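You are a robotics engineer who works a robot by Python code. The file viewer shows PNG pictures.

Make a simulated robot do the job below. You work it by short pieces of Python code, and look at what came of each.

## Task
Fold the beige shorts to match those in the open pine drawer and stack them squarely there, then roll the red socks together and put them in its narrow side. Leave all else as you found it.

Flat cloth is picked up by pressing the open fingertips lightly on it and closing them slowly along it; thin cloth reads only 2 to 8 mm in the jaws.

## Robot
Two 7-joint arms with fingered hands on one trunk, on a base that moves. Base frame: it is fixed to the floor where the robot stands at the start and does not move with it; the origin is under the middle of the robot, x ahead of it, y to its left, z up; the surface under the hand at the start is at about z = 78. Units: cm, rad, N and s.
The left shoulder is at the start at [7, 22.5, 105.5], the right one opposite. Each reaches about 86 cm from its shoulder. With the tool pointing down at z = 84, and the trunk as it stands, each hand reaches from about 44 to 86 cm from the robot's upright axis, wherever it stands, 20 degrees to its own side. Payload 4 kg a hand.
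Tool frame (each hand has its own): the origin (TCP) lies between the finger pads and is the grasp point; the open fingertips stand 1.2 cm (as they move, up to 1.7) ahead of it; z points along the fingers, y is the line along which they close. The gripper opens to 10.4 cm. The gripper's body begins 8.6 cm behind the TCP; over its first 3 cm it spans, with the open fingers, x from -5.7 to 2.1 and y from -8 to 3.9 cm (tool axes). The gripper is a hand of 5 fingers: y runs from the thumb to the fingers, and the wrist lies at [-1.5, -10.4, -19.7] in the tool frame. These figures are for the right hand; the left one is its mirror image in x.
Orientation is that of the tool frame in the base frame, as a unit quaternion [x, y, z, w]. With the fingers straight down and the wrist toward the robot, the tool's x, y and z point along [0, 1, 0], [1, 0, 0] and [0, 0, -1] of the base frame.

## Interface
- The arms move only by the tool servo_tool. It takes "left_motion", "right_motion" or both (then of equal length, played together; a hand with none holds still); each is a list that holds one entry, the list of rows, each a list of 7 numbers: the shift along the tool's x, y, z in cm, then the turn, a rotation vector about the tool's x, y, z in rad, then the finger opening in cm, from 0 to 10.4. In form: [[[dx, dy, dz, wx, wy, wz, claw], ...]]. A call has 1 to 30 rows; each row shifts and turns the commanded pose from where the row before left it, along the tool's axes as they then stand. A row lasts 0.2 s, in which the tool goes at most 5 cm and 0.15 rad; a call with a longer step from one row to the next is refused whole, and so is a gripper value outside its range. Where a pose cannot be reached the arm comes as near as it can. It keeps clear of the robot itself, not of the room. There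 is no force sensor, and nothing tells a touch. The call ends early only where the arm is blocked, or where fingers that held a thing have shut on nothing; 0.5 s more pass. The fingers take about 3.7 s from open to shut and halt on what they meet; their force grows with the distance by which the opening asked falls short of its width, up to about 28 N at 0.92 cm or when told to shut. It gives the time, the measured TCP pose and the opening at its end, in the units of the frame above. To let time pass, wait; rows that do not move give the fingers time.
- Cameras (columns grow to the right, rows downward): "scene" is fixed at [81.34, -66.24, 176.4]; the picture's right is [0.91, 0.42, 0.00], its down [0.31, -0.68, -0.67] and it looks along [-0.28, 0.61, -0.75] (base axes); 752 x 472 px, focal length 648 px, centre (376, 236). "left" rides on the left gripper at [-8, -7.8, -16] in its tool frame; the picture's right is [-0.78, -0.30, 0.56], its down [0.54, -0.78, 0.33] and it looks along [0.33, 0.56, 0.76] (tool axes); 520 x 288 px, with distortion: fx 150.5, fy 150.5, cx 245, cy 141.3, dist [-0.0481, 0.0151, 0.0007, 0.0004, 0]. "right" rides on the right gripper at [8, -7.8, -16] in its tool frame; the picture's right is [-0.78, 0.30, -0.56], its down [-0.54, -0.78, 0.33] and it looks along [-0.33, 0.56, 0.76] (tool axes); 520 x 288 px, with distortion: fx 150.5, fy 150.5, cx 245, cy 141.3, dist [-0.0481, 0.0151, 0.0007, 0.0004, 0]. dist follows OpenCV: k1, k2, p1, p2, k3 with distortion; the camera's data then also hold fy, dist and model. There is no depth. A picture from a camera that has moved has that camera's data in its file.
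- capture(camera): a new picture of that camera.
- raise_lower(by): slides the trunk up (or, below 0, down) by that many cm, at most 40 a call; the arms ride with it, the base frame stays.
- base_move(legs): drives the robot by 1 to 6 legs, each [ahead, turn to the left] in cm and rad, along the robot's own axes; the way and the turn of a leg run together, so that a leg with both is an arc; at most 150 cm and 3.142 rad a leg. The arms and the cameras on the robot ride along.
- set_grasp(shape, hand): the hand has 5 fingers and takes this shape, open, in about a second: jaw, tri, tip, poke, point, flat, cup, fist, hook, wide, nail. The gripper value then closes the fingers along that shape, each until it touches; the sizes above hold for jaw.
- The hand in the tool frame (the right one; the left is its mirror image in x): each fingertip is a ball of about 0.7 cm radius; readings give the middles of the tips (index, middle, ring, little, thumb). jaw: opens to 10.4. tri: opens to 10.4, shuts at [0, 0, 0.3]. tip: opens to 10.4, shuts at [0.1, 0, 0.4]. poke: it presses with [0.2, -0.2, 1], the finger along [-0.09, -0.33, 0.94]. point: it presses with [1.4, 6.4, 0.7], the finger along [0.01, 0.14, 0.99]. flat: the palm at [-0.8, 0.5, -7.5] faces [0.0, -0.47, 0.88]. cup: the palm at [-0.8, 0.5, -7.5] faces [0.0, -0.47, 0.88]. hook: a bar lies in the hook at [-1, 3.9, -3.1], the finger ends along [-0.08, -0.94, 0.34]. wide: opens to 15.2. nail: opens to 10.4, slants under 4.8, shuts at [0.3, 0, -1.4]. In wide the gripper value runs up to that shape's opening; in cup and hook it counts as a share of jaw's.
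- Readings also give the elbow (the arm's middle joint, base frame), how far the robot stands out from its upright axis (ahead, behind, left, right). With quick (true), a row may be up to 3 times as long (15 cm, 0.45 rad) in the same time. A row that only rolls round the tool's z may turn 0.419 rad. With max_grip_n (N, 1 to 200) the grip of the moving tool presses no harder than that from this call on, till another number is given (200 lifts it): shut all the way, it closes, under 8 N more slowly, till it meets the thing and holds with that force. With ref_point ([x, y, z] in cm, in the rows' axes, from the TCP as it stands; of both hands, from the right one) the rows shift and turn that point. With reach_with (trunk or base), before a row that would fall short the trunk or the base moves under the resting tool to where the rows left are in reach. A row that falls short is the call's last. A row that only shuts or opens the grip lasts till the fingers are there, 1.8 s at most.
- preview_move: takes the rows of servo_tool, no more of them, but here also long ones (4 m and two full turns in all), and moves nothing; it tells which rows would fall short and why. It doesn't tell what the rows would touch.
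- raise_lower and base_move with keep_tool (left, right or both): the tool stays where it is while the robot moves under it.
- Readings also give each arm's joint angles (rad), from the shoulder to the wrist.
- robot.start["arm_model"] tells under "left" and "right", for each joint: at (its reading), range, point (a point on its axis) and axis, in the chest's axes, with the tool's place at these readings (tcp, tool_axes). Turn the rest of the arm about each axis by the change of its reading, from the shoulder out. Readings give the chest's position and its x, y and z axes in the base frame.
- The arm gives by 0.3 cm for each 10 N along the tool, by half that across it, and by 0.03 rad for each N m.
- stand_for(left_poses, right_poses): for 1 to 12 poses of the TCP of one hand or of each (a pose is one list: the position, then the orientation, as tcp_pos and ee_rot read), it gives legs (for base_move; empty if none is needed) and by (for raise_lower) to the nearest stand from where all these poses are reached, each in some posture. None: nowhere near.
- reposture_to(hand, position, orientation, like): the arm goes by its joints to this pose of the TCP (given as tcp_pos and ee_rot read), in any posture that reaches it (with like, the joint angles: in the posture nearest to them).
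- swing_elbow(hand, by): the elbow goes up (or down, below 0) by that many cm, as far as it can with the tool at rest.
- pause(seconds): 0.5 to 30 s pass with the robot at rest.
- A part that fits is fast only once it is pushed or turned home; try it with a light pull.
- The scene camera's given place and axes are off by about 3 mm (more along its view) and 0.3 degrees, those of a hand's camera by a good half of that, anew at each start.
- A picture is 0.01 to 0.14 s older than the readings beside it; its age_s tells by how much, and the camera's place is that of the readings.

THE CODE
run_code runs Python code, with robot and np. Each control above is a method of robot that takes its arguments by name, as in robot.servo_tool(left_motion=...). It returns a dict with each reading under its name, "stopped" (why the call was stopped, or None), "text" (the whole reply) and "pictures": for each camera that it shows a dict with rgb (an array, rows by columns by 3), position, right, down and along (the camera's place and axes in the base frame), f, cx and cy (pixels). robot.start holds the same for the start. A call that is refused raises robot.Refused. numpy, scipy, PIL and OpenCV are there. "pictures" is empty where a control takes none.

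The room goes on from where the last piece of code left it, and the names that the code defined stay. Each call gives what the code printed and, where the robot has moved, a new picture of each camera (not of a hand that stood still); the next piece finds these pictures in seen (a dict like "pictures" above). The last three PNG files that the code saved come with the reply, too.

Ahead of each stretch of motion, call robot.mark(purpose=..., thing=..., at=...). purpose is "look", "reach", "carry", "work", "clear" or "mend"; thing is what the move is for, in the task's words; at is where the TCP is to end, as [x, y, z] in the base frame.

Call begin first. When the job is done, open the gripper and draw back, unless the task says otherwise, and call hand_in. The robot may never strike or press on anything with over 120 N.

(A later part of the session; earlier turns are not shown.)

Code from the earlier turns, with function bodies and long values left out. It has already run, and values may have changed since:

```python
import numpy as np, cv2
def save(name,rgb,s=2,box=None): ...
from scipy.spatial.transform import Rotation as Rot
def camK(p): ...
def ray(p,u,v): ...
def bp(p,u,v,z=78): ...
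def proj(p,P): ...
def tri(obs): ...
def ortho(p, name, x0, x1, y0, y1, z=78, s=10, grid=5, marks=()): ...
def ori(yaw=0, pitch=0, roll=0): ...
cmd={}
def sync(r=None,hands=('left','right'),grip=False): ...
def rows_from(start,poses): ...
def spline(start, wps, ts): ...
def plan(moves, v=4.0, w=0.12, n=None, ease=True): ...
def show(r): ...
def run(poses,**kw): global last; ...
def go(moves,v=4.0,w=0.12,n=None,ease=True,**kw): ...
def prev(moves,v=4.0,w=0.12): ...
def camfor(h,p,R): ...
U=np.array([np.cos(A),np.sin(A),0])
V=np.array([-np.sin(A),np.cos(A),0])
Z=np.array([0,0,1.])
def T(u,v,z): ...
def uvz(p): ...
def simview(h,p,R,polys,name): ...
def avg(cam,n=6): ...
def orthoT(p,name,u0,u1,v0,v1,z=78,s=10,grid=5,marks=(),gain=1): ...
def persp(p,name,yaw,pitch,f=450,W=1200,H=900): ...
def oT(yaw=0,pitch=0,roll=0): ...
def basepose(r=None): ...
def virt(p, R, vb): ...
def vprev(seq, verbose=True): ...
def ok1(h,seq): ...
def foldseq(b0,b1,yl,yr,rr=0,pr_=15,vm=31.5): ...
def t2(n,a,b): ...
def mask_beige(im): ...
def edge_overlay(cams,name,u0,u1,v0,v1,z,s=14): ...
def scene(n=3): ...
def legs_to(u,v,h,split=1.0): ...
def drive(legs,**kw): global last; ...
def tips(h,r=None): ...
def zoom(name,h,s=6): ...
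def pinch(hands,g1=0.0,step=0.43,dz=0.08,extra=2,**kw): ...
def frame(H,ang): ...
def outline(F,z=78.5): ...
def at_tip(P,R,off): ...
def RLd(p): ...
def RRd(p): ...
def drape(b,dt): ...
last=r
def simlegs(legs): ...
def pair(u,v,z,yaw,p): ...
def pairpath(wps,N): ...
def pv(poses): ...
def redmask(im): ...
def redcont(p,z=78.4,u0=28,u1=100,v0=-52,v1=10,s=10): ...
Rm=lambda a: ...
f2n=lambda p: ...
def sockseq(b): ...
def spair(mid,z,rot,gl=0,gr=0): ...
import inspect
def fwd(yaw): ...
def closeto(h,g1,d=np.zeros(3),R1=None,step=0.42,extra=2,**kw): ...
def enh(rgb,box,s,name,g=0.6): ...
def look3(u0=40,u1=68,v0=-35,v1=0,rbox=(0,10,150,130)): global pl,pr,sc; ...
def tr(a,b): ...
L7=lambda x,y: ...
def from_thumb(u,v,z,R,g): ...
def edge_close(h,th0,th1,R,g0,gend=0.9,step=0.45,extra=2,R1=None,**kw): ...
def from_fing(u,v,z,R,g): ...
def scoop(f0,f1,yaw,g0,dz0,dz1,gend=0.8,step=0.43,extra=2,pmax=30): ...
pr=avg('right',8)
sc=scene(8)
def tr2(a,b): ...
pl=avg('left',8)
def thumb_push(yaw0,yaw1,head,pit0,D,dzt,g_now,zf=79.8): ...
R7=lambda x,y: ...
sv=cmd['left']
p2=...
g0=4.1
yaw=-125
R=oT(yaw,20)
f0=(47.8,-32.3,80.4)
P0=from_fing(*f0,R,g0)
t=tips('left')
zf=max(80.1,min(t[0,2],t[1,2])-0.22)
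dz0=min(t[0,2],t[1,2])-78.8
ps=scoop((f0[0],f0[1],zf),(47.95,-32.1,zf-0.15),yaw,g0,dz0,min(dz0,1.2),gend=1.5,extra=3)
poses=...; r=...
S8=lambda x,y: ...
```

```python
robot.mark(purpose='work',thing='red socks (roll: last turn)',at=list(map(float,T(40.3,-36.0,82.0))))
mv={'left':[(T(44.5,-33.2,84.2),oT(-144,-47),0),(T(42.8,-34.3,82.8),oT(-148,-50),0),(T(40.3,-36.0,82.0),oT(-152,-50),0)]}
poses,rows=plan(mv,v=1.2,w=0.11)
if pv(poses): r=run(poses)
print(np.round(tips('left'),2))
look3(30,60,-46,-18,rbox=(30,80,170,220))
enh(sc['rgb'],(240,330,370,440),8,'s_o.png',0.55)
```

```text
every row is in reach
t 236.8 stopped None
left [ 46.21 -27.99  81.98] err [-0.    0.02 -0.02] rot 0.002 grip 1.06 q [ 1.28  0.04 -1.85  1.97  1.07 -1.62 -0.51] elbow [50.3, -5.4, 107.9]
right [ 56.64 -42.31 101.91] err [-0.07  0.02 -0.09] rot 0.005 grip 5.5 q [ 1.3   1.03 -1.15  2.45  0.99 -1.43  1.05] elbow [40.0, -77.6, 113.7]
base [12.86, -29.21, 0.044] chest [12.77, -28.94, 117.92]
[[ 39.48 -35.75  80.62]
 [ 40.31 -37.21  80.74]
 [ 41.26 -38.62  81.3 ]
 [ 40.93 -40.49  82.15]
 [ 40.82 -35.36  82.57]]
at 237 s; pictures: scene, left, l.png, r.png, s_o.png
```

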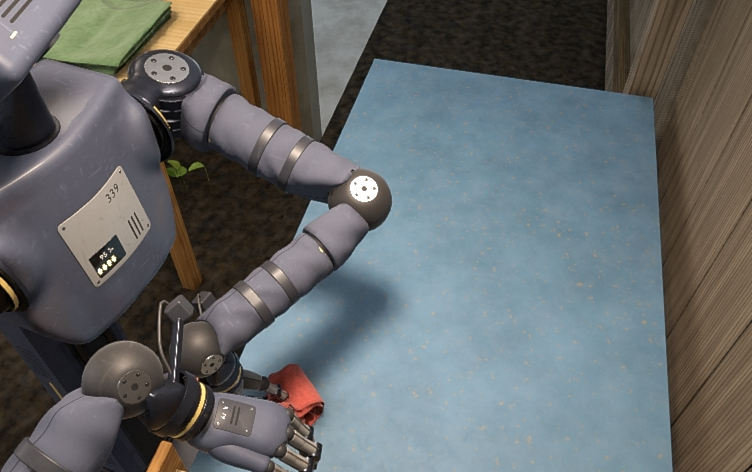

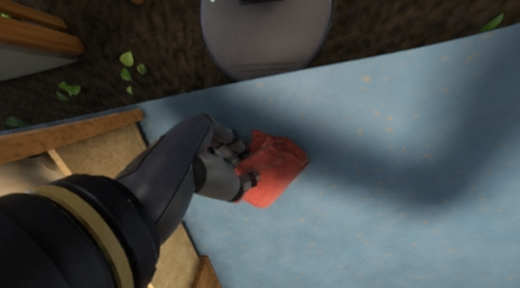

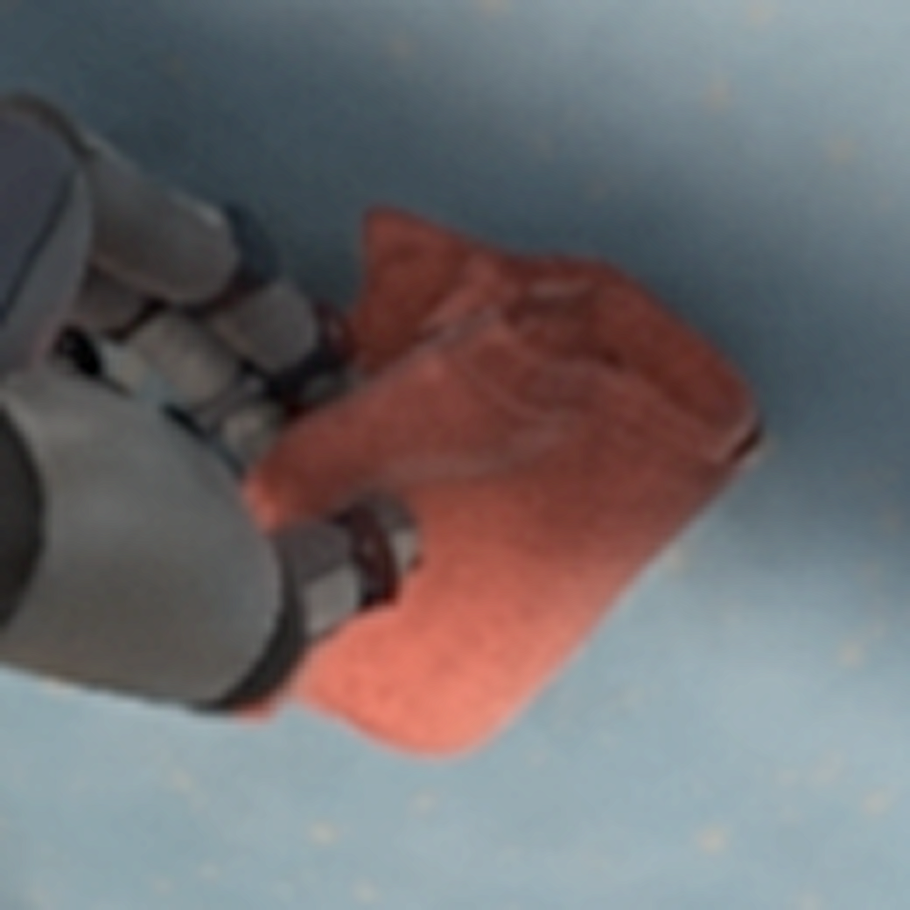

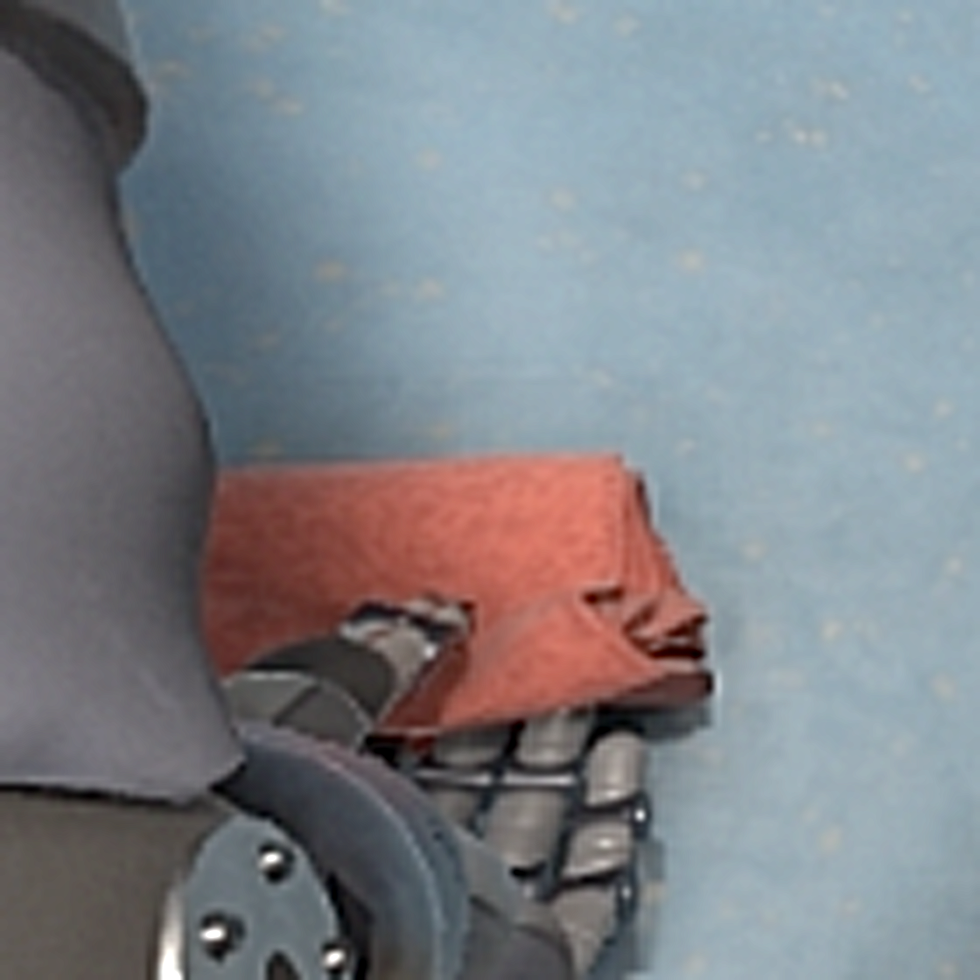

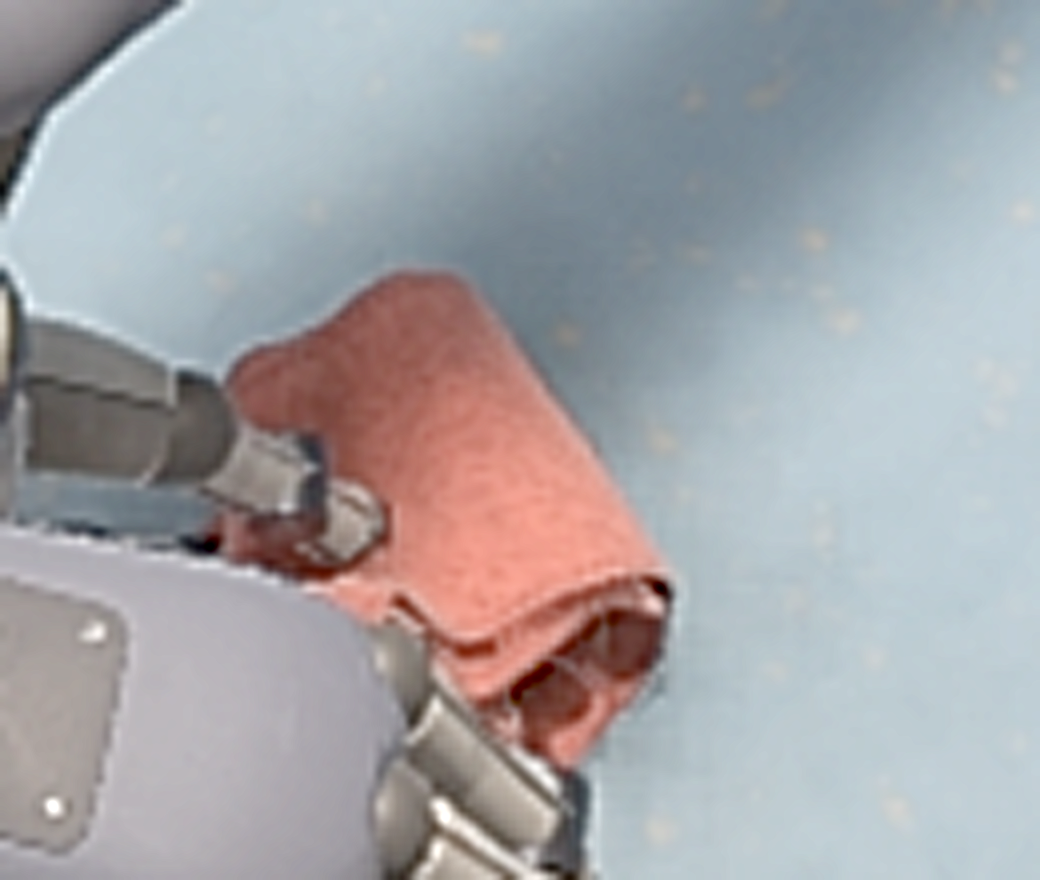

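```python
ps=thumb_push(-152,-150,-150,-50,1.9,-0.2,1.0)
ps[0]=(from_thumb(*(uvz(cmd['left'][0]+cmd['left'][1].apply([-0.05,-1.3,0.31]))-[0,0,0.05]),ps[0][1],1.4),ps[0][1],1.4)
robot.mark(purpose='work',thing='red socks (roll on with the thumb)',at=list(map(float,ps[-1][0])))
if pv({'left':ps}): r=run({'left':ps})
print(np.round(tips('left'),2))
p0=cmd['left'][0].copy()
robot.mark(purpose='clear',thing='red socks (rolled)',at=list(map(float,T(48,-13,97))))
mv={'left':[(p0+3.2*Z+0.2*fwd(-150),oT(-148,3),5.0),(T(42,-29,92),oT(-130,3),5.0),(T(48,-13,97),oT(-98,2),5.0)]}
poses,rows=plan(mv,v=3.5,w=0.135)
if pv(poses): r=run(poses)
look3(28,56,-46,-20,rbox=(30,110,170,240))
enh(sc['rgb'],(240,340,350,440),9,'s_o.png',0.55)
save('l.png',pl['rgb'],2)
```

```text
[ 41.22 -35.45  82.8 ] [(np.float64(39.8), np.float64(-36.3), np.float64(80.7)), (np.float64(39.1), np.float64(-36.6), np.float64(80.5)), (np.float64(38.4), np.float64(-37.0), np.float64(80.5)), (np.float64(37.5), np.float64(-37.5), np.float64(80.6)), (np.float64(36.6), np.float64(-38.1), np.float64(80.9)), (np.float64(35.7), np.float64(-38.6), np.float64(81.4)), (np.float64(34.8), np.float64(-39.1), np.float64(81.9)), (np.float64(34.3), np.float64(-39.5), np.float64(82.3)), (np.float64(34.0), np.float64(-39.7), np.float64(82.6))]
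every row is in reach
t 239.2 stopped None
left [ 43.1  -30.7   82.93] err [-0.01  0.02  0.01] rot 0.006 grip 4.92 q [ 1.06  0.39 -1.5   1.86  1.7  -1.24 -1.13] elbow [45.7, 5.8, 103.0]
right [ 56.64 -42.31 101.91] err [-0.07  0.02 -0.09] rot 0.004 grip 5.5 q [ 1.29  1.03 -1.15  2.45  0.99 -1.43  1.05] elbow [40.0, -77.6, 113.7]
base [12.86, -29.21, 0.044] chest [12.78, -28.92, 117.98]
[[ 33.68 -39.18  82.61]
 [ 34.48 -40.62  82.62]
 [ 35.33 -41.96  83.09]
 [ 35.99 -43.5   84.28]
 [ 39.62 -36.37  82.47]]
every row is in reach
t 241.8 stopped None
left [49.56 -3.85 96.88] err [-0.01  0.14 -0.12] rot 0.005 grip 4.92 q [ 1.11  1.35 -1.12  2.13  2.02 -1.17 -0.92] elbow [25.7, 26.0, 114.8]
right [ 56.62 -42.29 101.92] err [-0.09  0.04 -0.08] rot 0.004 grip 5.5 q [ 1.29  1.03 -1.15  2.45  0.99 -1.43  1.05] elbow [40.0, -77.6, 113.7]
base [12.85, -29.21, 0.044] chest [12.76, -28.91, 117.96]
at 242 s; pictures: scene, left, r.png, s_o.png, l.png
```

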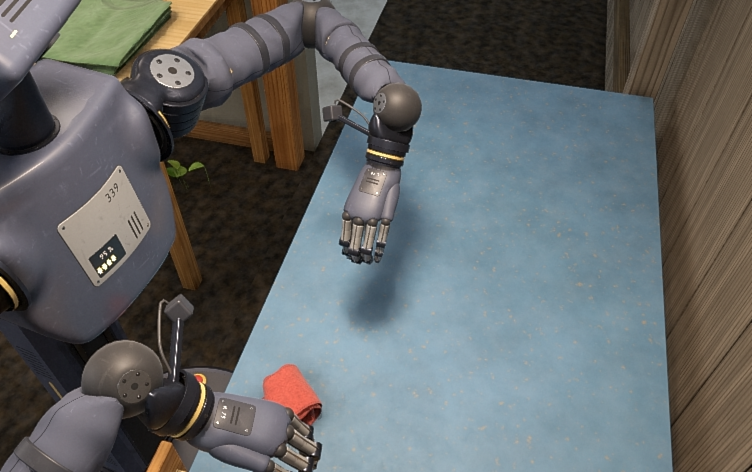

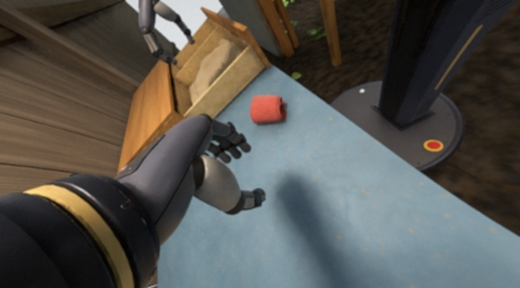

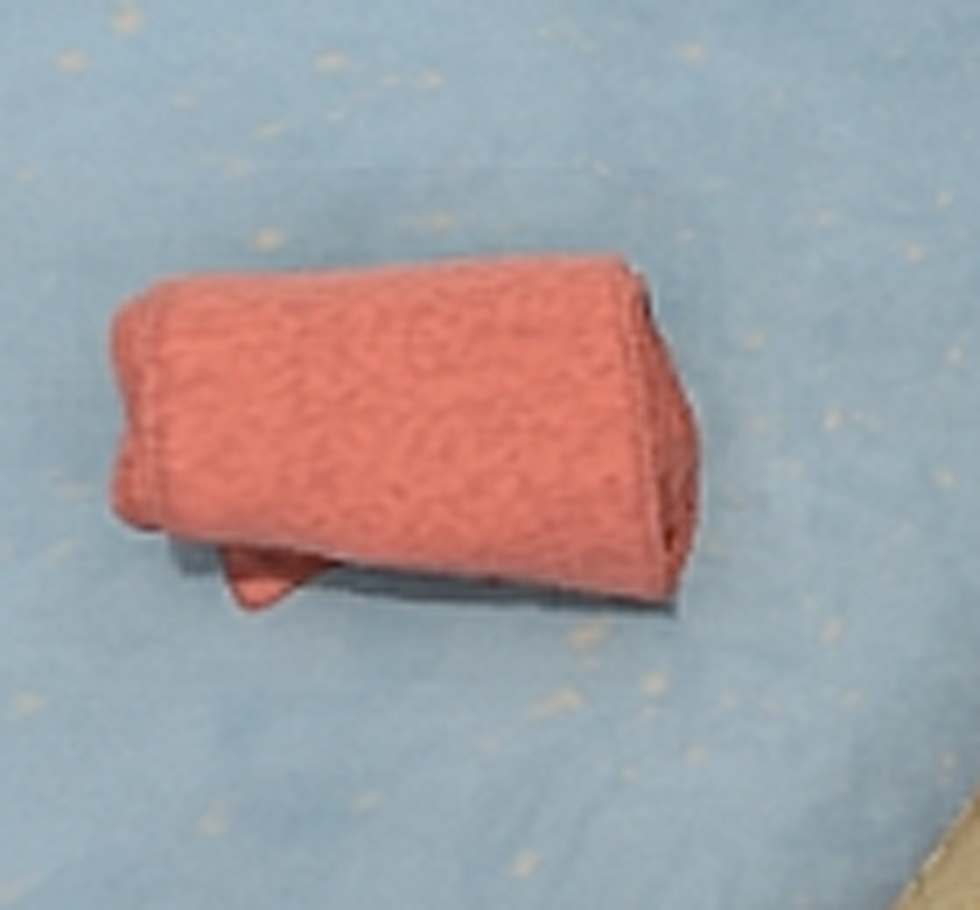

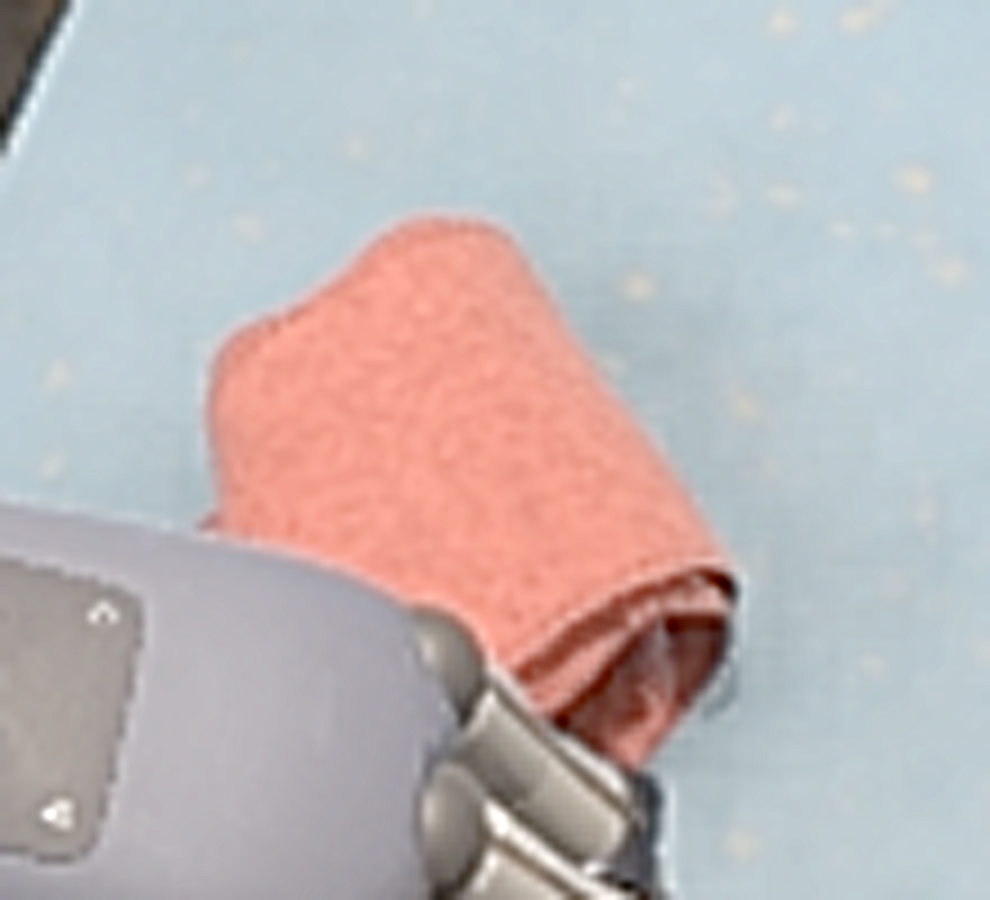

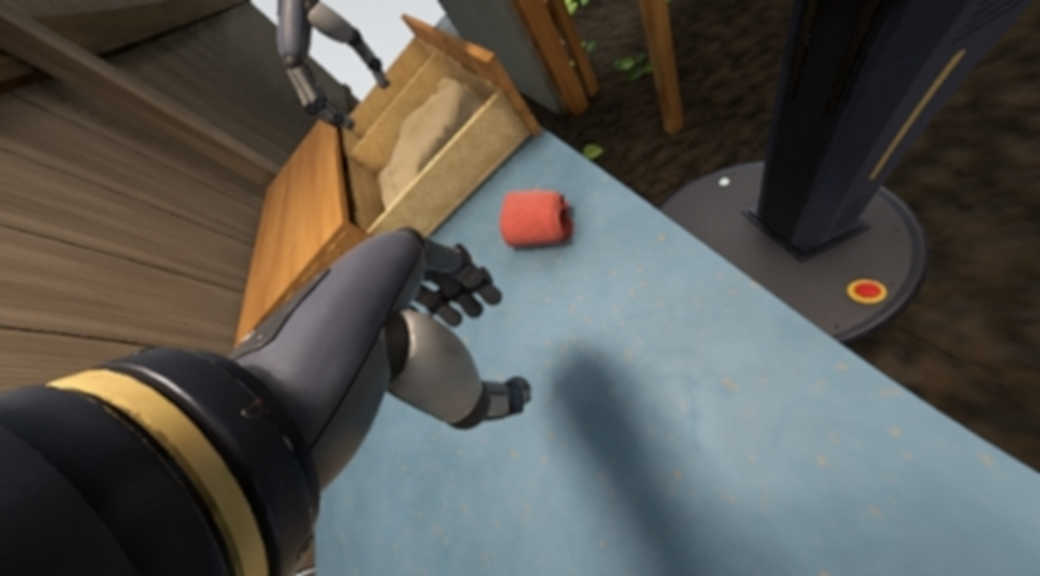

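```python
pl=avg('left',8);pr=avg('right',8);sc=scene(8)
# silhouette carving in the table frame
us=np.arange(33,52,0.25);vs=np.arange(-45,-25,0.25);zs=np.arange(78.1,85,0.25)
G=np.stack(np.meshgrid(us,vs,zs,indexing='ij'),-1);W=G[...,0:1]*U+G[...,1:2]*V+G[...,2:3]*Z
ok=np.ones(G.shape[:3],bool)
for nm,p in [('l',pl),('r',pr),('s',sc)]:
    m=redmask(p['rgb']).astype(np.uint8)>0
    m=cv2.morphologyEx(m.astype(np.uint8),cv2.MORPH_CLOSE,np.ones((5,5),np.uint8))>0
    if nm=='s':
        poly=np.array([[200,392],[262,396],[288,407],[313,425],[325,472],[200,472]]);mm=m.astype(np.uint8);cv2.fillPoly(mm,[poly],1);m=mm>0
    uv=np.round(proj(p,W)).astype(int)
    ok&=m[np.clip(uv[...,1],0,m.shape[0]-1),np.clip(uv[...,0],0,m.shape[1]-1)]
pts=G[ok]
for z in (78.35,79.35,80.35,81.35,82.35,83.35):
    q=pts[np.abs(pts[:,2]-z)<0.05][:,:2].astype(np.float32)
    if len(q)>3: print(z,np.round(np.r_[cv2.minAreaRect(q)[0],cv2.minAreaRect(q)[1],cv2.minAreaRect(q)[2]],1))
print(pts[:,2].max())
R7=lambda x,y:(30+x/7-0.43,110+y/7-0.43)
for z in (78.3,80,81): print(z,[tuple(np.round(uvz(bp(pr,*R7(*q),z=z))[:2],1).tolist()) for q in [(160,280),(630,262),(672,600),(160,535),(255,610),(490,580)]])
orthoT(pr,'r_o.png',30,52,-46,-24,80,40,2)
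enh(pl['rgb'],(240,85,300,135),16,'l.png',0.7)
```

```text
78.35 [ 41.3 -35.1   7.8  11.4  33.7]
79.35 [ 40.8 -35.1   9.2  10.8  45. ]
80.35 [ 40.8 -35.2   9.   10.6  45. ]
81.35 [ 41.2 -35.1   8.   10.3  45. ]
82.35 [ 41.3 -34.7   6.9   9.5  45. ]
83.35 [ 41.3 -34.7   5.8   7.8  50.7]
84.85
78.3 [(40.8, -27.6), (47.6, -33.9), (41.0, -42.0), (36.7, -32.7), (36.4, -35.4), (39.2, -38.4)]
80 [(40.6, -28.4), (47.2, -34.4), (40.9, -42.2), (36.7, -33.3), (36.4, -35.8), (39.1, -38.7)]
81 [(40.6, -28.8), (46.9, -34.7), (40.8, -42.3), (36.7, -33.6), (36.4, -36.1), (39.1, -38.9)]
at 242 s; pictures: r_o.png, l.png
```

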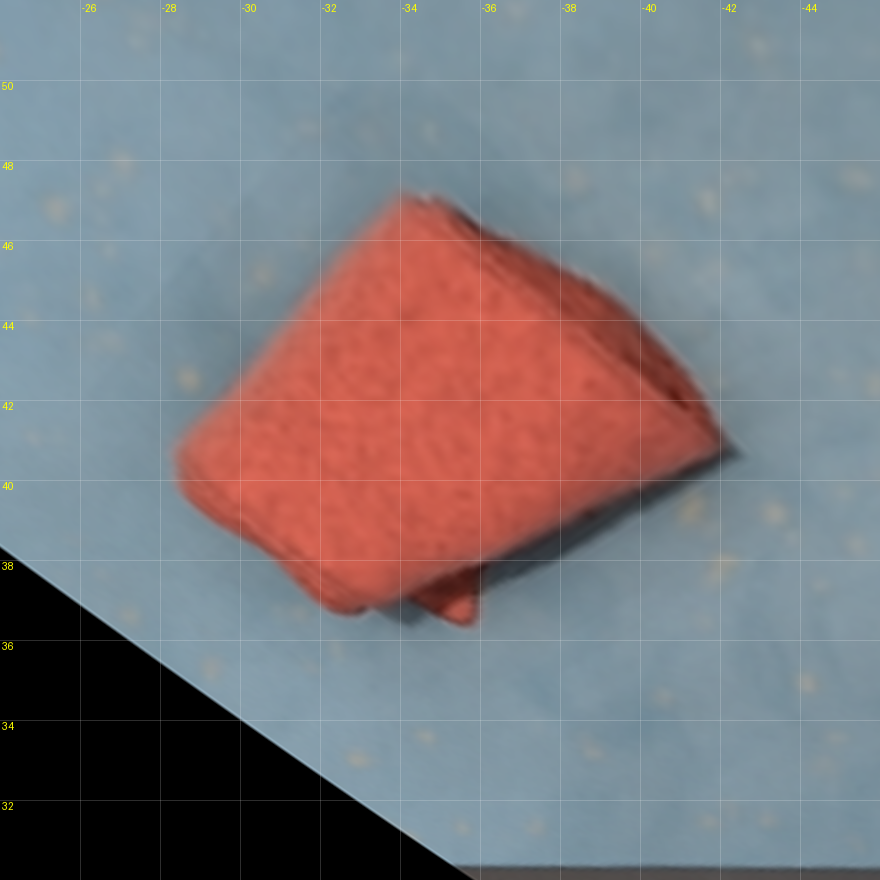

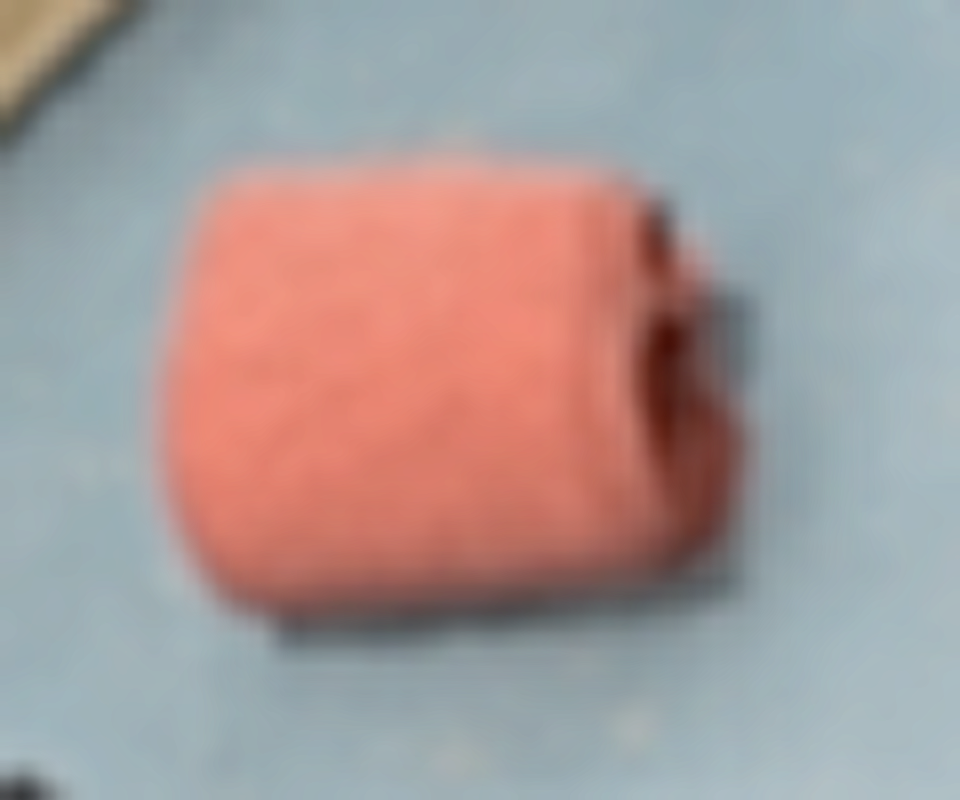

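```python
Rg=oT(34,3.5);Pg=T(40.75,-34.1,79.25)
mv={'right':[(T(43,-39.5,95),oT(27,4),8.0),(T(40.8,-34.2,87),Rg,9.3),(Pg,Rg,9.3)]}
poses,rows=plan(mv,v=4,w=0.13)
res=robot.preview_move(right_motion=[rows['right']])
print(res if isinstance(res,str) else {k:v for k,v in res.items() if k!='pictures'})
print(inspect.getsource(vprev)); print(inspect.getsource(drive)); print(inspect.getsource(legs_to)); print(basepose())
print(robot.start['arm_model']['right'] if 'arm_model' in robot.start else None)
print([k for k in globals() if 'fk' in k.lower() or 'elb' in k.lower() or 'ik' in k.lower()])
print({k:v for k,v in last.items() if k not in('pictures','text')})
```

```text
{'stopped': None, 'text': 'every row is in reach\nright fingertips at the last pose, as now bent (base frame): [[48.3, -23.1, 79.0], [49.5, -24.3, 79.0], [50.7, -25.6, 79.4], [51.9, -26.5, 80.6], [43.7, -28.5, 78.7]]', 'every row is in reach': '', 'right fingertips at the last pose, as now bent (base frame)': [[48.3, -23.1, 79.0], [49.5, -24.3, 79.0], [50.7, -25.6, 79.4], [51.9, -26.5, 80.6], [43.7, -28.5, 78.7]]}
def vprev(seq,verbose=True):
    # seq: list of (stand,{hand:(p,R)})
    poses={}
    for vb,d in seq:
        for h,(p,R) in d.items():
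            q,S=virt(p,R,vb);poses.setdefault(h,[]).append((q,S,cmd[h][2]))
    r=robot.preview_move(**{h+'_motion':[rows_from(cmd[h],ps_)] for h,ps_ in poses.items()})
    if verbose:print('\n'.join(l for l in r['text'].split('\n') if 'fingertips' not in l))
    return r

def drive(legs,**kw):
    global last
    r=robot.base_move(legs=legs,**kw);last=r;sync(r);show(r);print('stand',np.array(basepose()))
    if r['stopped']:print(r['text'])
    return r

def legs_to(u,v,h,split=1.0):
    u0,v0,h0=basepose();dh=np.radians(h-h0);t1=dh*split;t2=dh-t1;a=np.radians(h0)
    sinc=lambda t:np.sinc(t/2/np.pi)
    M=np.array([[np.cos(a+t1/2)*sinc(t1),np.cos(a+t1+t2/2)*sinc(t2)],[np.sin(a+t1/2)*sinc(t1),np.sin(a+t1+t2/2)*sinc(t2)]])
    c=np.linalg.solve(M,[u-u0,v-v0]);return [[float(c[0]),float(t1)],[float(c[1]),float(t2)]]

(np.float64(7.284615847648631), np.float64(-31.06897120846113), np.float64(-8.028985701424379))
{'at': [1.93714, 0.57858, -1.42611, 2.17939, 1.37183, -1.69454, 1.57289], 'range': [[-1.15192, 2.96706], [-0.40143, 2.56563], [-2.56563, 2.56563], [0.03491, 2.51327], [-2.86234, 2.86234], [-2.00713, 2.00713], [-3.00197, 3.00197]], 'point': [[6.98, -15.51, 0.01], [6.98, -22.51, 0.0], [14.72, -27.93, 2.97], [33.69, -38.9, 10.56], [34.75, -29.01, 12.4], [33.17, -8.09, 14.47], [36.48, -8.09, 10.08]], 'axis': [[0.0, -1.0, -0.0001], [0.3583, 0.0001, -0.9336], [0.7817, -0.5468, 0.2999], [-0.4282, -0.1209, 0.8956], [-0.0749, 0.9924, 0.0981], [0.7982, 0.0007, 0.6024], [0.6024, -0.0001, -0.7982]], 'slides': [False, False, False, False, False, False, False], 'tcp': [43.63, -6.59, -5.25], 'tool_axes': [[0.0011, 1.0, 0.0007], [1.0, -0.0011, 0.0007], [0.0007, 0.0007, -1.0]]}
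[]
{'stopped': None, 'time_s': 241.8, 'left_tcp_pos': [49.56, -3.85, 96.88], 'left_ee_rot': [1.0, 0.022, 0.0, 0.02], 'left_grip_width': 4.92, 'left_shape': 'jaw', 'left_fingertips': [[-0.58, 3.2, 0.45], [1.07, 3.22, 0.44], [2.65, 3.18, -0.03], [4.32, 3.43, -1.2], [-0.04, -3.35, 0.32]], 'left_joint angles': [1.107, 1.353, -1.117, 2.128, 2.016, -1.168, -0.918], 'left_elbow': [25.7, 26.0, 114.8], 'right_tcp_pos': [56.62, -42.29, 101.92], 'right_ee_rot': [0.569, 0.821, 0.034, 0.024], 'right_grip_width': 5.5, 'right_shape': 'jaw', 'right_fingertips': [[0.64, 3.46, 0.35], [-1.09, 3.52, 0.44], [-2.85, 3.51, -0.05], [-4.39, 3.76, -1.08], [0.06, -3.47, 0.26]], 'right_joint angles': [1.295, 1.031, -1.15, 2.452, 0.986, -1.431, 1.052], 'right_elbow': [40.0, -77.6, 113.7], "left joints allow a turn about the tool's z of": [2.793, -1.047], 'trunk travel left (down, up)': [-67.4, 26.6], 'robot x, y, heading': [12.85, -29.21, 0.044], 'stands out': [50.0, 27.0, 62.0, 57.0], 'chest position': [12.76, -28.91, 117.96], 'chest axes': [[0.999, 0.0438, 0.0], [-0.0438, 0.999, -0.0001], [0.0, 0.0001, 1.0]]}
at 242 s; pictures: scene
```

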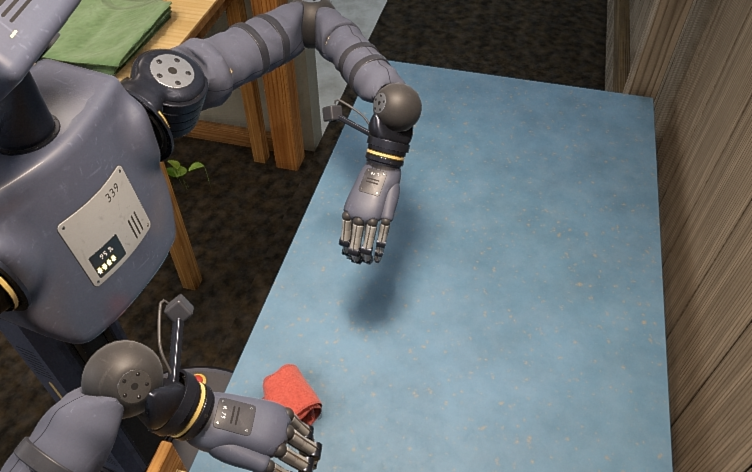

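```python
AM=robot.start['arm_model']
def fk(h,q,r=None):
    r=r or last;m=AM[h];C=np.array(r['chest position']);Ax=np.array(r['chest axes']).T
    pts=[np.array(p,float) for p in m['point']]+[np.array(m['tcp'],float)];ax=[np.array(a,float)/np.linalg.norm(a) for a in m['axis']]
    Rt=Rot.from_matrix(np.array(m['tool_axes']).T)
    for i in range(7):
        Ri=Rot.from_rotvec(ax[i]*(q[i]-m['at'][i]))
        for j in range(i+1,8): pts[j]=pts[i]+Ri.apply(pts[j]-pts[i])
        for j in range(i+1,7): ax[j]=Ri.apply(ax[j])
        Rt=Ri*Rt
    return [C+Ax@p for p in pts],[Ax@a for a in ax],Rot.from_matrix(Ax)*Rt
def follow(h,q,poses,r=None):
    q=np.array(q,float);out=[]
    for p,R,_ in poses:
        for it in range(12):
            P,A_,Rt=fk(h,q,r)
            e=np.r_[(p-P[7])/30,(R*Rt.inv()).as_rotvec()]
            J=np.array([np.r_[np.cross(A_[i],P[7]-P[i])/30,A_[i]] for i in range(7)]).T
            q+=np.linalg.pinv(J)@e*0.6
        out.append((q.copy(),fk(h,q,r)[0]))
    return out
q=last['right_joint angles'];P,_,_=fk('right',q);print(np.round(P[7],1),np.round(P[3],1),last['right_elbow'])
def boxd(p,lo,hi): return np.linalg.norm(np.maximum(0,np.maximum(np.array(lo)-p,p-np.array(hi))))
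def clear(Ps):
    e=uvz(Ps[3]);w=uvz(Ps[5]);s=uvz(Ps[1])
    L=[e+(w-e)*t for t in np.linspace(0,1,30)]+[s+(e-s)*t for t in np.linspace(0,1,20)]
    return min(boxd(np.array(p),(30.5,-117,78),(32.3,-50.9,93.6)) for p in L)
for qq,Ps in follow('right',q,poses['right']): print(np.round(uvz(Ps[7]),1),'elbow',np.round(uvz(Ps[3]),1),'wrist',np.round(uvz(Ps[5]),1),'axis-to-panel %.1f'%clear(Ps),np.round(qq,2))
```

```text
[ 56.6 -42.3 101.9] [ 40.  -77.6 113.7] [40.0, -77.6, 113.7]
[ 47.3 -50.3 101.5] elbow [ 26.3 -83.  113.3] wrist [ 35.8 -54.3 120.3] axis-to-panel 20.1 [ 1.29  0.99 -1.16  2.47  0.96 -1.45  1.07]
[ 46.2 -47.3 100.3] elbow [ 28.4 -81.6 112.3] wrist [ 35.  -52.  119.2] axis-to-panel 18.8 [ 1.28  0.91 -1.2   2.5   0.91 -1.47  1.11]
[ 44.9 -44.1  98.6] elbow [ 30.6 -79.7 110.9] wrist [ 34.1 -49.6 117.5] axis-to-panel 17.3 [ 1.24  0.81 -1.26  2.52  0.84 -1.48  1.13]
[ 43.7 -41.3  96.5] elbow [ 32.2 -77.8 109.2] wrist [ 33.5 -47.5 115.4] axis-to-panel 15.6 [ 1.2   0.73 -1.33  2.52  0.75 -1.48  1.13]
[ 42.7 -38.7  94.2] elbow [ 33.3 -76.  107.4] wrist [ 33.  -45.5 113.2] axis-to-panel 13.8 [ 1.16  0.66 -1.4   2.5   0.66 -1.47  1.12]
[ 41.6 -36.   91.3] elbow [ 34.1 -73.8 105. ] wrist [ 32.2 -43.3 110.3] axis-to-panel 11.6 [ 1.1   0.58 -1.48  2.47  0.54 -1.46  1.13]
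[ 40.9 -34.3  87.9] elbow [ 33.8 -72.7 103. ] wrist [ 31.9 -42.  107. ] axis-to-panel 9.5 [ 1.03  0.54 -1.56  2.42  0.43 -1.4   1.11]
[ 40.8 -34.1  84.4] elbow [ 32.6 -72.9 101.5] wrist [ 32.  -41.9 103.4] axis-to-panel 7.9 [ 0.97  0.55 -1.62  2.36  0.33 -1.32  1.1 ]
[ 40.8 -34.1  81.1] elbow [ 31.5 -72.9 100.1] wrist [ 31.9 -41.9 100.1] axis-to-panel 6.5 [ 0.92  0.56 -1.67  2.29  0.24 -1.25  1.1 ]
[ 40.7 -34.1  79.3] elbow [ 30.9 -72.9  99.4] wrist [ 31.9 -41.8  98.3] axis-to-panel 5.0 [ 0.89  0.56 -1.69  2.25  0.2  -1.21  1.1 ]
at 242 s; pictures: none, as the robot has not moved
```

```python
import copy
def emu(by,mv,q0):
    r2=dict(last);r2['chest position']=list(np.array(last['chest position'])+by*Z)
    poses,rows=plan(mv,v=4,w=0.13)
    out=follow('right',q0,[tuple(cmd['right'])]+poses['right'],r2)
    for qq,Ps in out[::2]+out[-1:]: print(np.round(uvz(Ps[7]),1),'elbow',np.round(uvz(Ps[3]),1),'wrist',np.round(uvz(Ps[5]),1),'panel %.1f'%clear(Ps),np.round(qq,2))
    return poses
Rp=oT(-88,2)
mv={'right':[(T(43,-39.5,95),oT(27,4),8.0),(T(40.8,-34.2,87),Rg,9.3),(Pg,Rg,9.3),(T(41.5,-35,91),oT(30,3),3),(T(47,-48,99),oT(10,3),3),(T(52,-76,99),oT(-40,3),3),(T(47.5,-100,94),oT(-84,2),3),(T(47,-101.5,81),Rp,3)]}
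poses=emu(8,mv,last['right_joint angles'])
# preview as if the trunk stood 8 cm higher
sh=[(p-8*Z,R,g) for p,R,g in poses['right']]
sub=sh[1::2]+sh[-1:]
print(len(sub),robot.preview_move(right_motion=[rows_from(cmd['right'],sub)])['text'])
```

```text
[ 48. -52. 102.] elbow [ 23.4 -83.7 118.3] wrist [ 36.3 -55.6 120.7] panel 25.6 [ 1.1   1.05 -1.28  2.44  0.69 -1.29  1.09]
[ 46.3 -47.6 100.5] elbow [ 26.1 -81.8 116.2] wrist [ 35.  -52.2 119.3] panel 23.0 [ 1.07  0.93 -1.33  2.47  0.61 -1.34  1.11]
[ 43.9 -41.8  97. ] elbow [ 29.  -78.4 112.7] wrist [ 33.6 -47.9 115.9] panel 19.2 [ 1.    0.77 -1.44  2.45  0.47 -1.36  1.1 ]
[ 41.9 -36.9  92.3] elbow [ 30.3 -74.9 109. ] wrist [ 32.5 -44.  111.3] panel 15.4 [ 0.91  0.63 -1.55  2.37  0.32 -1.32  1.08]
[ 40.8 -34.2  85.9] elbow [ 29.4 -72.9 106. ] wrist [ 32.  -41.9 104.9] panel 11.6 [ 0.81  0.57 -1.65  2.22  0.17 -1.19  1.06]
[ 40.8 -34.1  79.3] elbow [ 27.6 -72.1 103.8] wrist [ 31.9 -41.8  98.4] panel 6.3 [ 0.72  0.55 -1.7   2.05  0.03 -1.04  1.09]
[ 41.1 -34.5  86.5] elbow [ 29.5 -72.7 105.9] wrist [ 32.1 -41.8 105.6] panel 12.1 [ 0.81  0.56 -1.63  2.23  0.17 -1.23  1.08]
[ 42.1 -36.   93. ] elbow [ 31.3 -73.2 108.3] wrist [ 32.5 -42.5 112.2] panel 14.7 [ 0.91  0.57 -1.52  2.36  0.32 -1.42  1.12]
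[ 44.8 -42.   97.4] elbow [ 29.8 -77.2 111.8] wrist [ 34.3 -46.9 116.6] panel 18.3 [ 0.98  0.72 -1.38  2.43  0.48 -1.47  1.15]
[ 47.3 -48.9  99. ] elbow [ 26.1 -81.2 114.8] wrist [ 36.1 -52.  118.2] panel 21.6 [ 1.01  0.91 -1.29  2.42  0.57 -1.42  1.17]
[ 49.4 -55.7  99. ] elbow [ 22.8 -83.4 116.5] wrist [ 37.8 -56.3 118.2] panel 23.6 [ 0.99  1.04 -1.24  2.36  0.59 -1.4   1.24]
[ 51.3 -62.9  99. ] elbow [ 20.  -84.8 118.1] wrist [ 39.9 -61.  118.2] panel 24.5 [ 0.99  1.14 -1.2   2.27  0.62 -1.37  1.3 ]
[ 52.3 -70.2  99. ] elbow [ 17.8 -85.7 119.5] wrist [ 41.6 -65.8 118.2] panel 25.0 [ 0.98  1.23 -1.17  2.16  0.65 -1.36  1.36]
[ 51.8 -77.2  99. ] elbow [ 15.6 -86.3 120.7] wrist [ 42.3 -70.6 118.1] panel 25.4 [ 0.97  1.3  -1.15  2.07  0.67 -1.36  1.43]
[ 50.2 -85.4  98.4] elbow [ 13.3 -86.8 122.1] wrist [ 42.4 -77.  117.6] panel 25.2 [ 0.95  1.39 -1.14  1.93  0.71 -1.32  1.48]
[ 48.7 -93.7  96.9] elbow [ 12.7 -86.8 122.4] wrist [ 43.  -83.9 116.2] panel 24.3 [ 0.93  1.41 -1.15  1.72  0.74 -1.27  1.52]
[ 47.6 -99.3  94.8] elbow [ 14.  -86.6 121.2] wrist [ 44.2 -88.5 114.1] panel 22.7 [ 0.92  1.35 -1.15  1.51  0.75 -1.29  1.58]
[  47.3 -100.8   90.7] elbow [ 15.6 -86.1 119.5] wrist [ 44.9 -89.9 110. ] panel 19.5 [ 0.88  1.29 -1.17  1.38  0.72 -1.25  1.66]
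[  47.  -101.5   83. ] elbow [ 17.8 -84.9 116.1] wrist [ 45.1 -90.4 102.4] panel 13.6 [ 0.79  1.17 -1.22  1.2   0.67 -1.12  1.74]
[  47.  -101.5   81. ] elbow [ 18.4 -84.3 115.1] wrist [ 45.1 -90.4 100.4] panel 12.1 [ 0.77  1.13 -1.23  1.14  0.66 -1.09  1.76]
19 every row is in reach
right fingertips at the last pose, as now bent (base frame): [[66.0, -94.4, 72.7], [64.3, -94.8, 72.7], [62.7, -95.2, 73.1], [61.3, -95.7, 74.3], [63.9, -87.7, 72.5]]
at 242 s; pictures: scene
```

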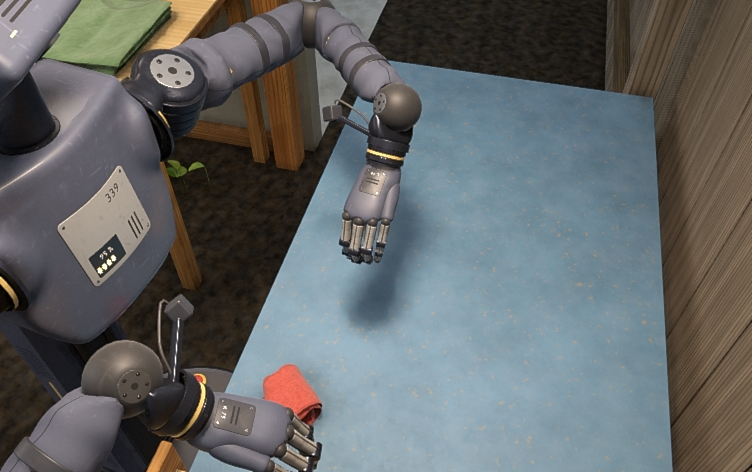

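```python
Rg=oT(33,3.5,-2.5);Pg=T(40.75,-34.15,79.25)
robot.mark(purpose='reach',thing='rolled red socks',at=list(map(float,Pg)))
r=robot.raise_lower(by=9,keep_tool='both');last=r;sync(r);show(r)
cmd['right'][2]=5.6;cmd['left'][2]=5.0
mv={'right':[(T(43,-39.5,95),oT(26,4,-1),8.0),(T(40.8,-34.2,85.5),Rg,9.4)]}
poses,rows=plan(mv,v=3.5,w=0.13)
if not r['stopped'] and pv(poses): r=run(poses)
print(np.round(tips('right'),2))
Ps=fk('right',last['right_joint angles'])[0];print('now',np.round(uvz(Ps[3]),1),clear(Ps))
qq,Ps=follow('right',last['right_joint angles'],[(Pg,Rg,0)])[0];print('at grip',np.round(uvz(Ps[3]),1),clear(Ps))
pl=avg('left',4);pr=avg('right',4)
save('r.png',pr['rgb'],5,(170,90,370,270));save('l.png',pl['rgb'],5,(190,20,390,180))
```

```text
t 243.9 stopped None
left [49.57 -3.94 96.85] err [0. 0. 0.] rot 0.000 grip 4.92 q [ 1.    1.32 -1.28  2.07  1.91 -0.98 -1.05] elbow [26.2, 25.7, 121.9]
right [ 56.66 -42.27 101.85] err [0. 0. 0.] rot 0.000 grip 5.5 q [ 1.08  1.05 -1.29  2.43  0.66 -1.28  1.09] elbow [38.2, -78.0, 118.7]
base [12.86, -29.21, 0.044] chest [12.78, -28.91, 126.87]
every row is in reach
t 246.1 stopped None
left [49.58 -3.93 96.89] err [0.01 0.01 0.04] rot 0.000 grip 4.92 q [ 1.    1.32 -1.28  2.07  1.91 -0.98 -1.05] elbow [26.2, 25.7, 121.9]
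right [ 46.41 -26.03  85.56] err [0.04 0.12 0.06] rot 0.009 grip 9.19 q [ 0.79  0.54 -1.67  2.19  0.1  -1.23  1.08] elbow [42.1, -65.4, 106.1]
base [12.86, -29.21, 0.044] chest [12.78, -28.89, 126.9]
[[ 45.12 -30.7   85.53]
 [ 45.97 -32.1   85.53]
 [ 46.93 -33.49  85.98]
 [ 47.29 -34.9   87.65]
 [ 36.23 -37.02  84.92]]
now [ 29.4 -72.  106.1] 11.529181769134906
at grip [ 27.7 -71.3 104.2] 6.549955795339097
at 246 s; pictures: scene, right, r.png, l.png
```

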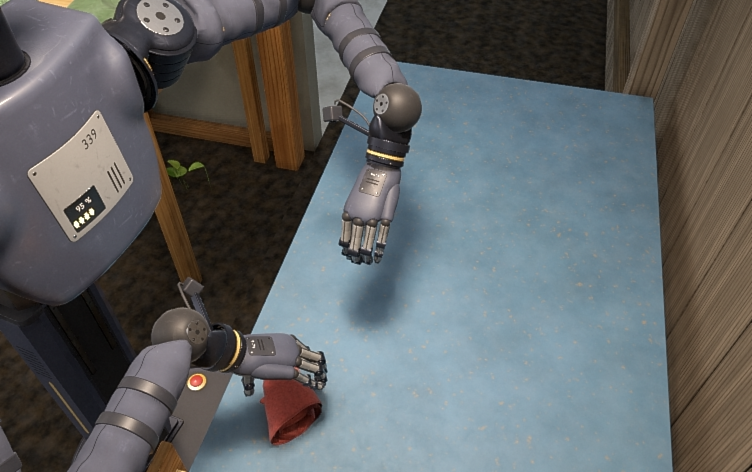

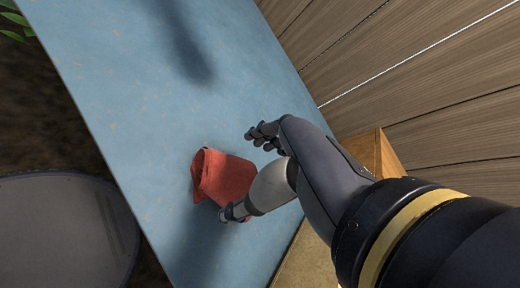

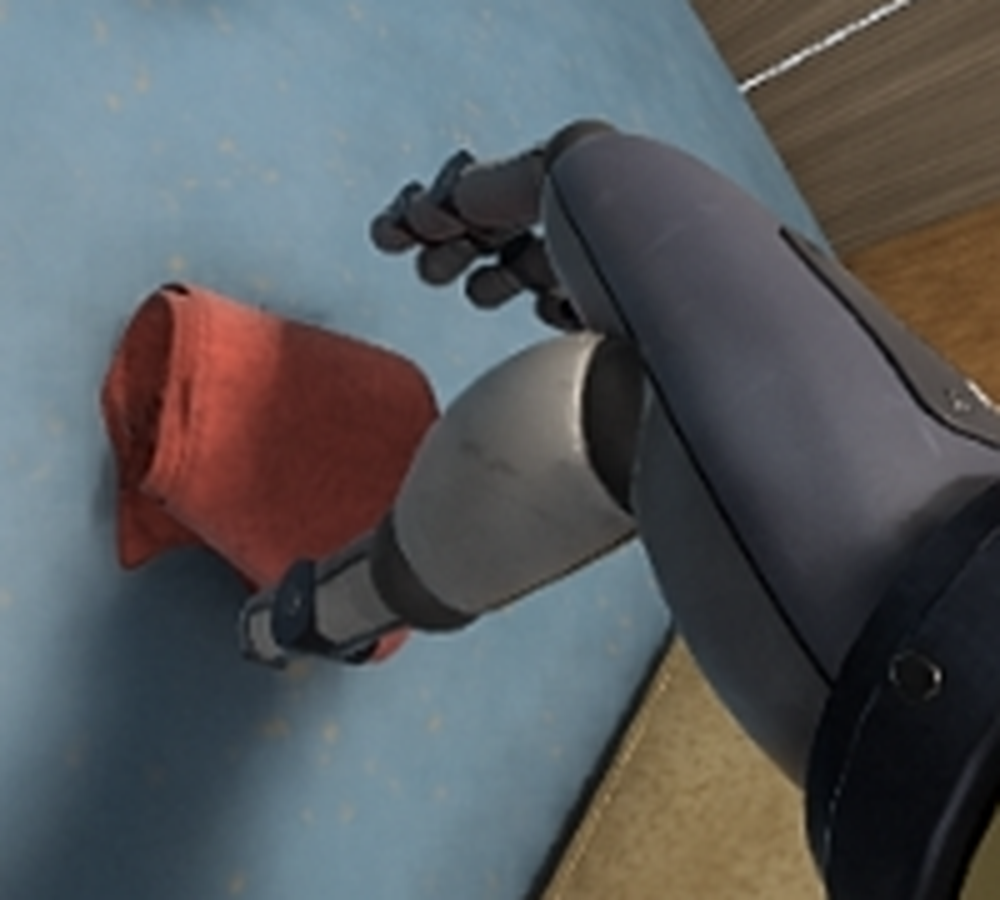

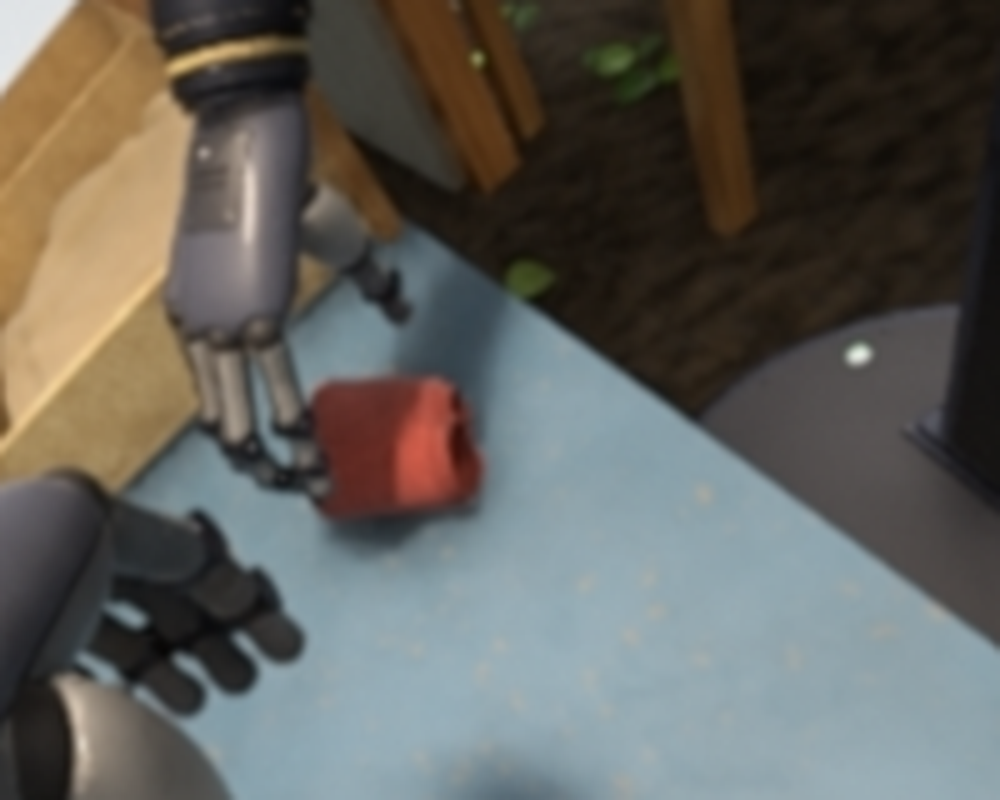

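```python
Pg=T(40.95,-34.1,79.22)
robot.mark(purpose='reach',thing='rolled red socks',at=list(map(float,Pg)))
r=go({'right':[(Pg,Rg,9.4)]},v=1.8)
print(np.round(tips('right'),2))
if not r['stopped']:
    r=closeto('right',3.2,0*Z,step=0.45,extra=1,max_grip_n=9)
print(np.round(tips('right'),2))
def look4():
    global pl,pr,sc
    pl=avg('left',4);pr=avg('right',4);sc=scene(4)
    enh(pr['rgb'],(180,100,330,250),6,'r.png',0.7);enh(pl['rgb'],(225,60,315,140),10,'l.png',0.7);enh(sc['rgb'],(230,340,350,460),8,'s.png',0.6)
look4()
```

```text
t 247.4 stopped None
left [49.56 -3.93 96.91] err [-0.01  0.01  0.06] rot 0.000 grip 4.92 q [ 1.    1.32 -1.28  2.07  1.91 -0.98 -1.05] elbow [26.2, 25.7, 121.9]
right [ 46.55 -25.94  79.28] err [0.05 0.09 0.06] rot 0.009 grip 9.19 q [ 0.71  0.52 -1.72  2.02 -0.01 -1.08  1.11] elbow [40.4, -64.9, 104.2]
base [12.86, -29.21, 0.044] chest [12.76, -28.91, 126.9]
[[ 45.27 -30.64  79.25]
 [ 46.12 -32.04  79.25]
 [ 47.09 -33.43  79.7 ]
 [ 47.56 -34.77  81.39]
 [ 36.39 -36.96  78.64]]
t 252.8 stopped None
left [49.57 -3.93 96.9 ] err [0.   0.01 0.05] rot 0.000 grip 4.92 q [ 1.    1.32 -1.28  2.07  1.91 -0.98 -1.05] elbow [26.2, 25.7, 121.9]
right [ 46.58 -25.95  79.35] err [0.08 0.08 0.13] rot 0.010 grip 2.78 q [ 0.71  0.52 -1.71  2.02 -0.02 -1.08  1.11] elbow [40.4, -65.0, 104.2]
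base [12.86, -29.21, 0.044] chest [12.76, -28.9, 126.9]
[[ 42.37 -32.49  79.12]
 [ 43.42 -33.78  79.16]
 [ 44.16 -35.4   79.46]
 [ 44.87 -36.67  80.91]
 [ 39.62 -34.83  79.1 ]]
at 254 s; pictures: scene, right, r.png, l.png, s.png
```

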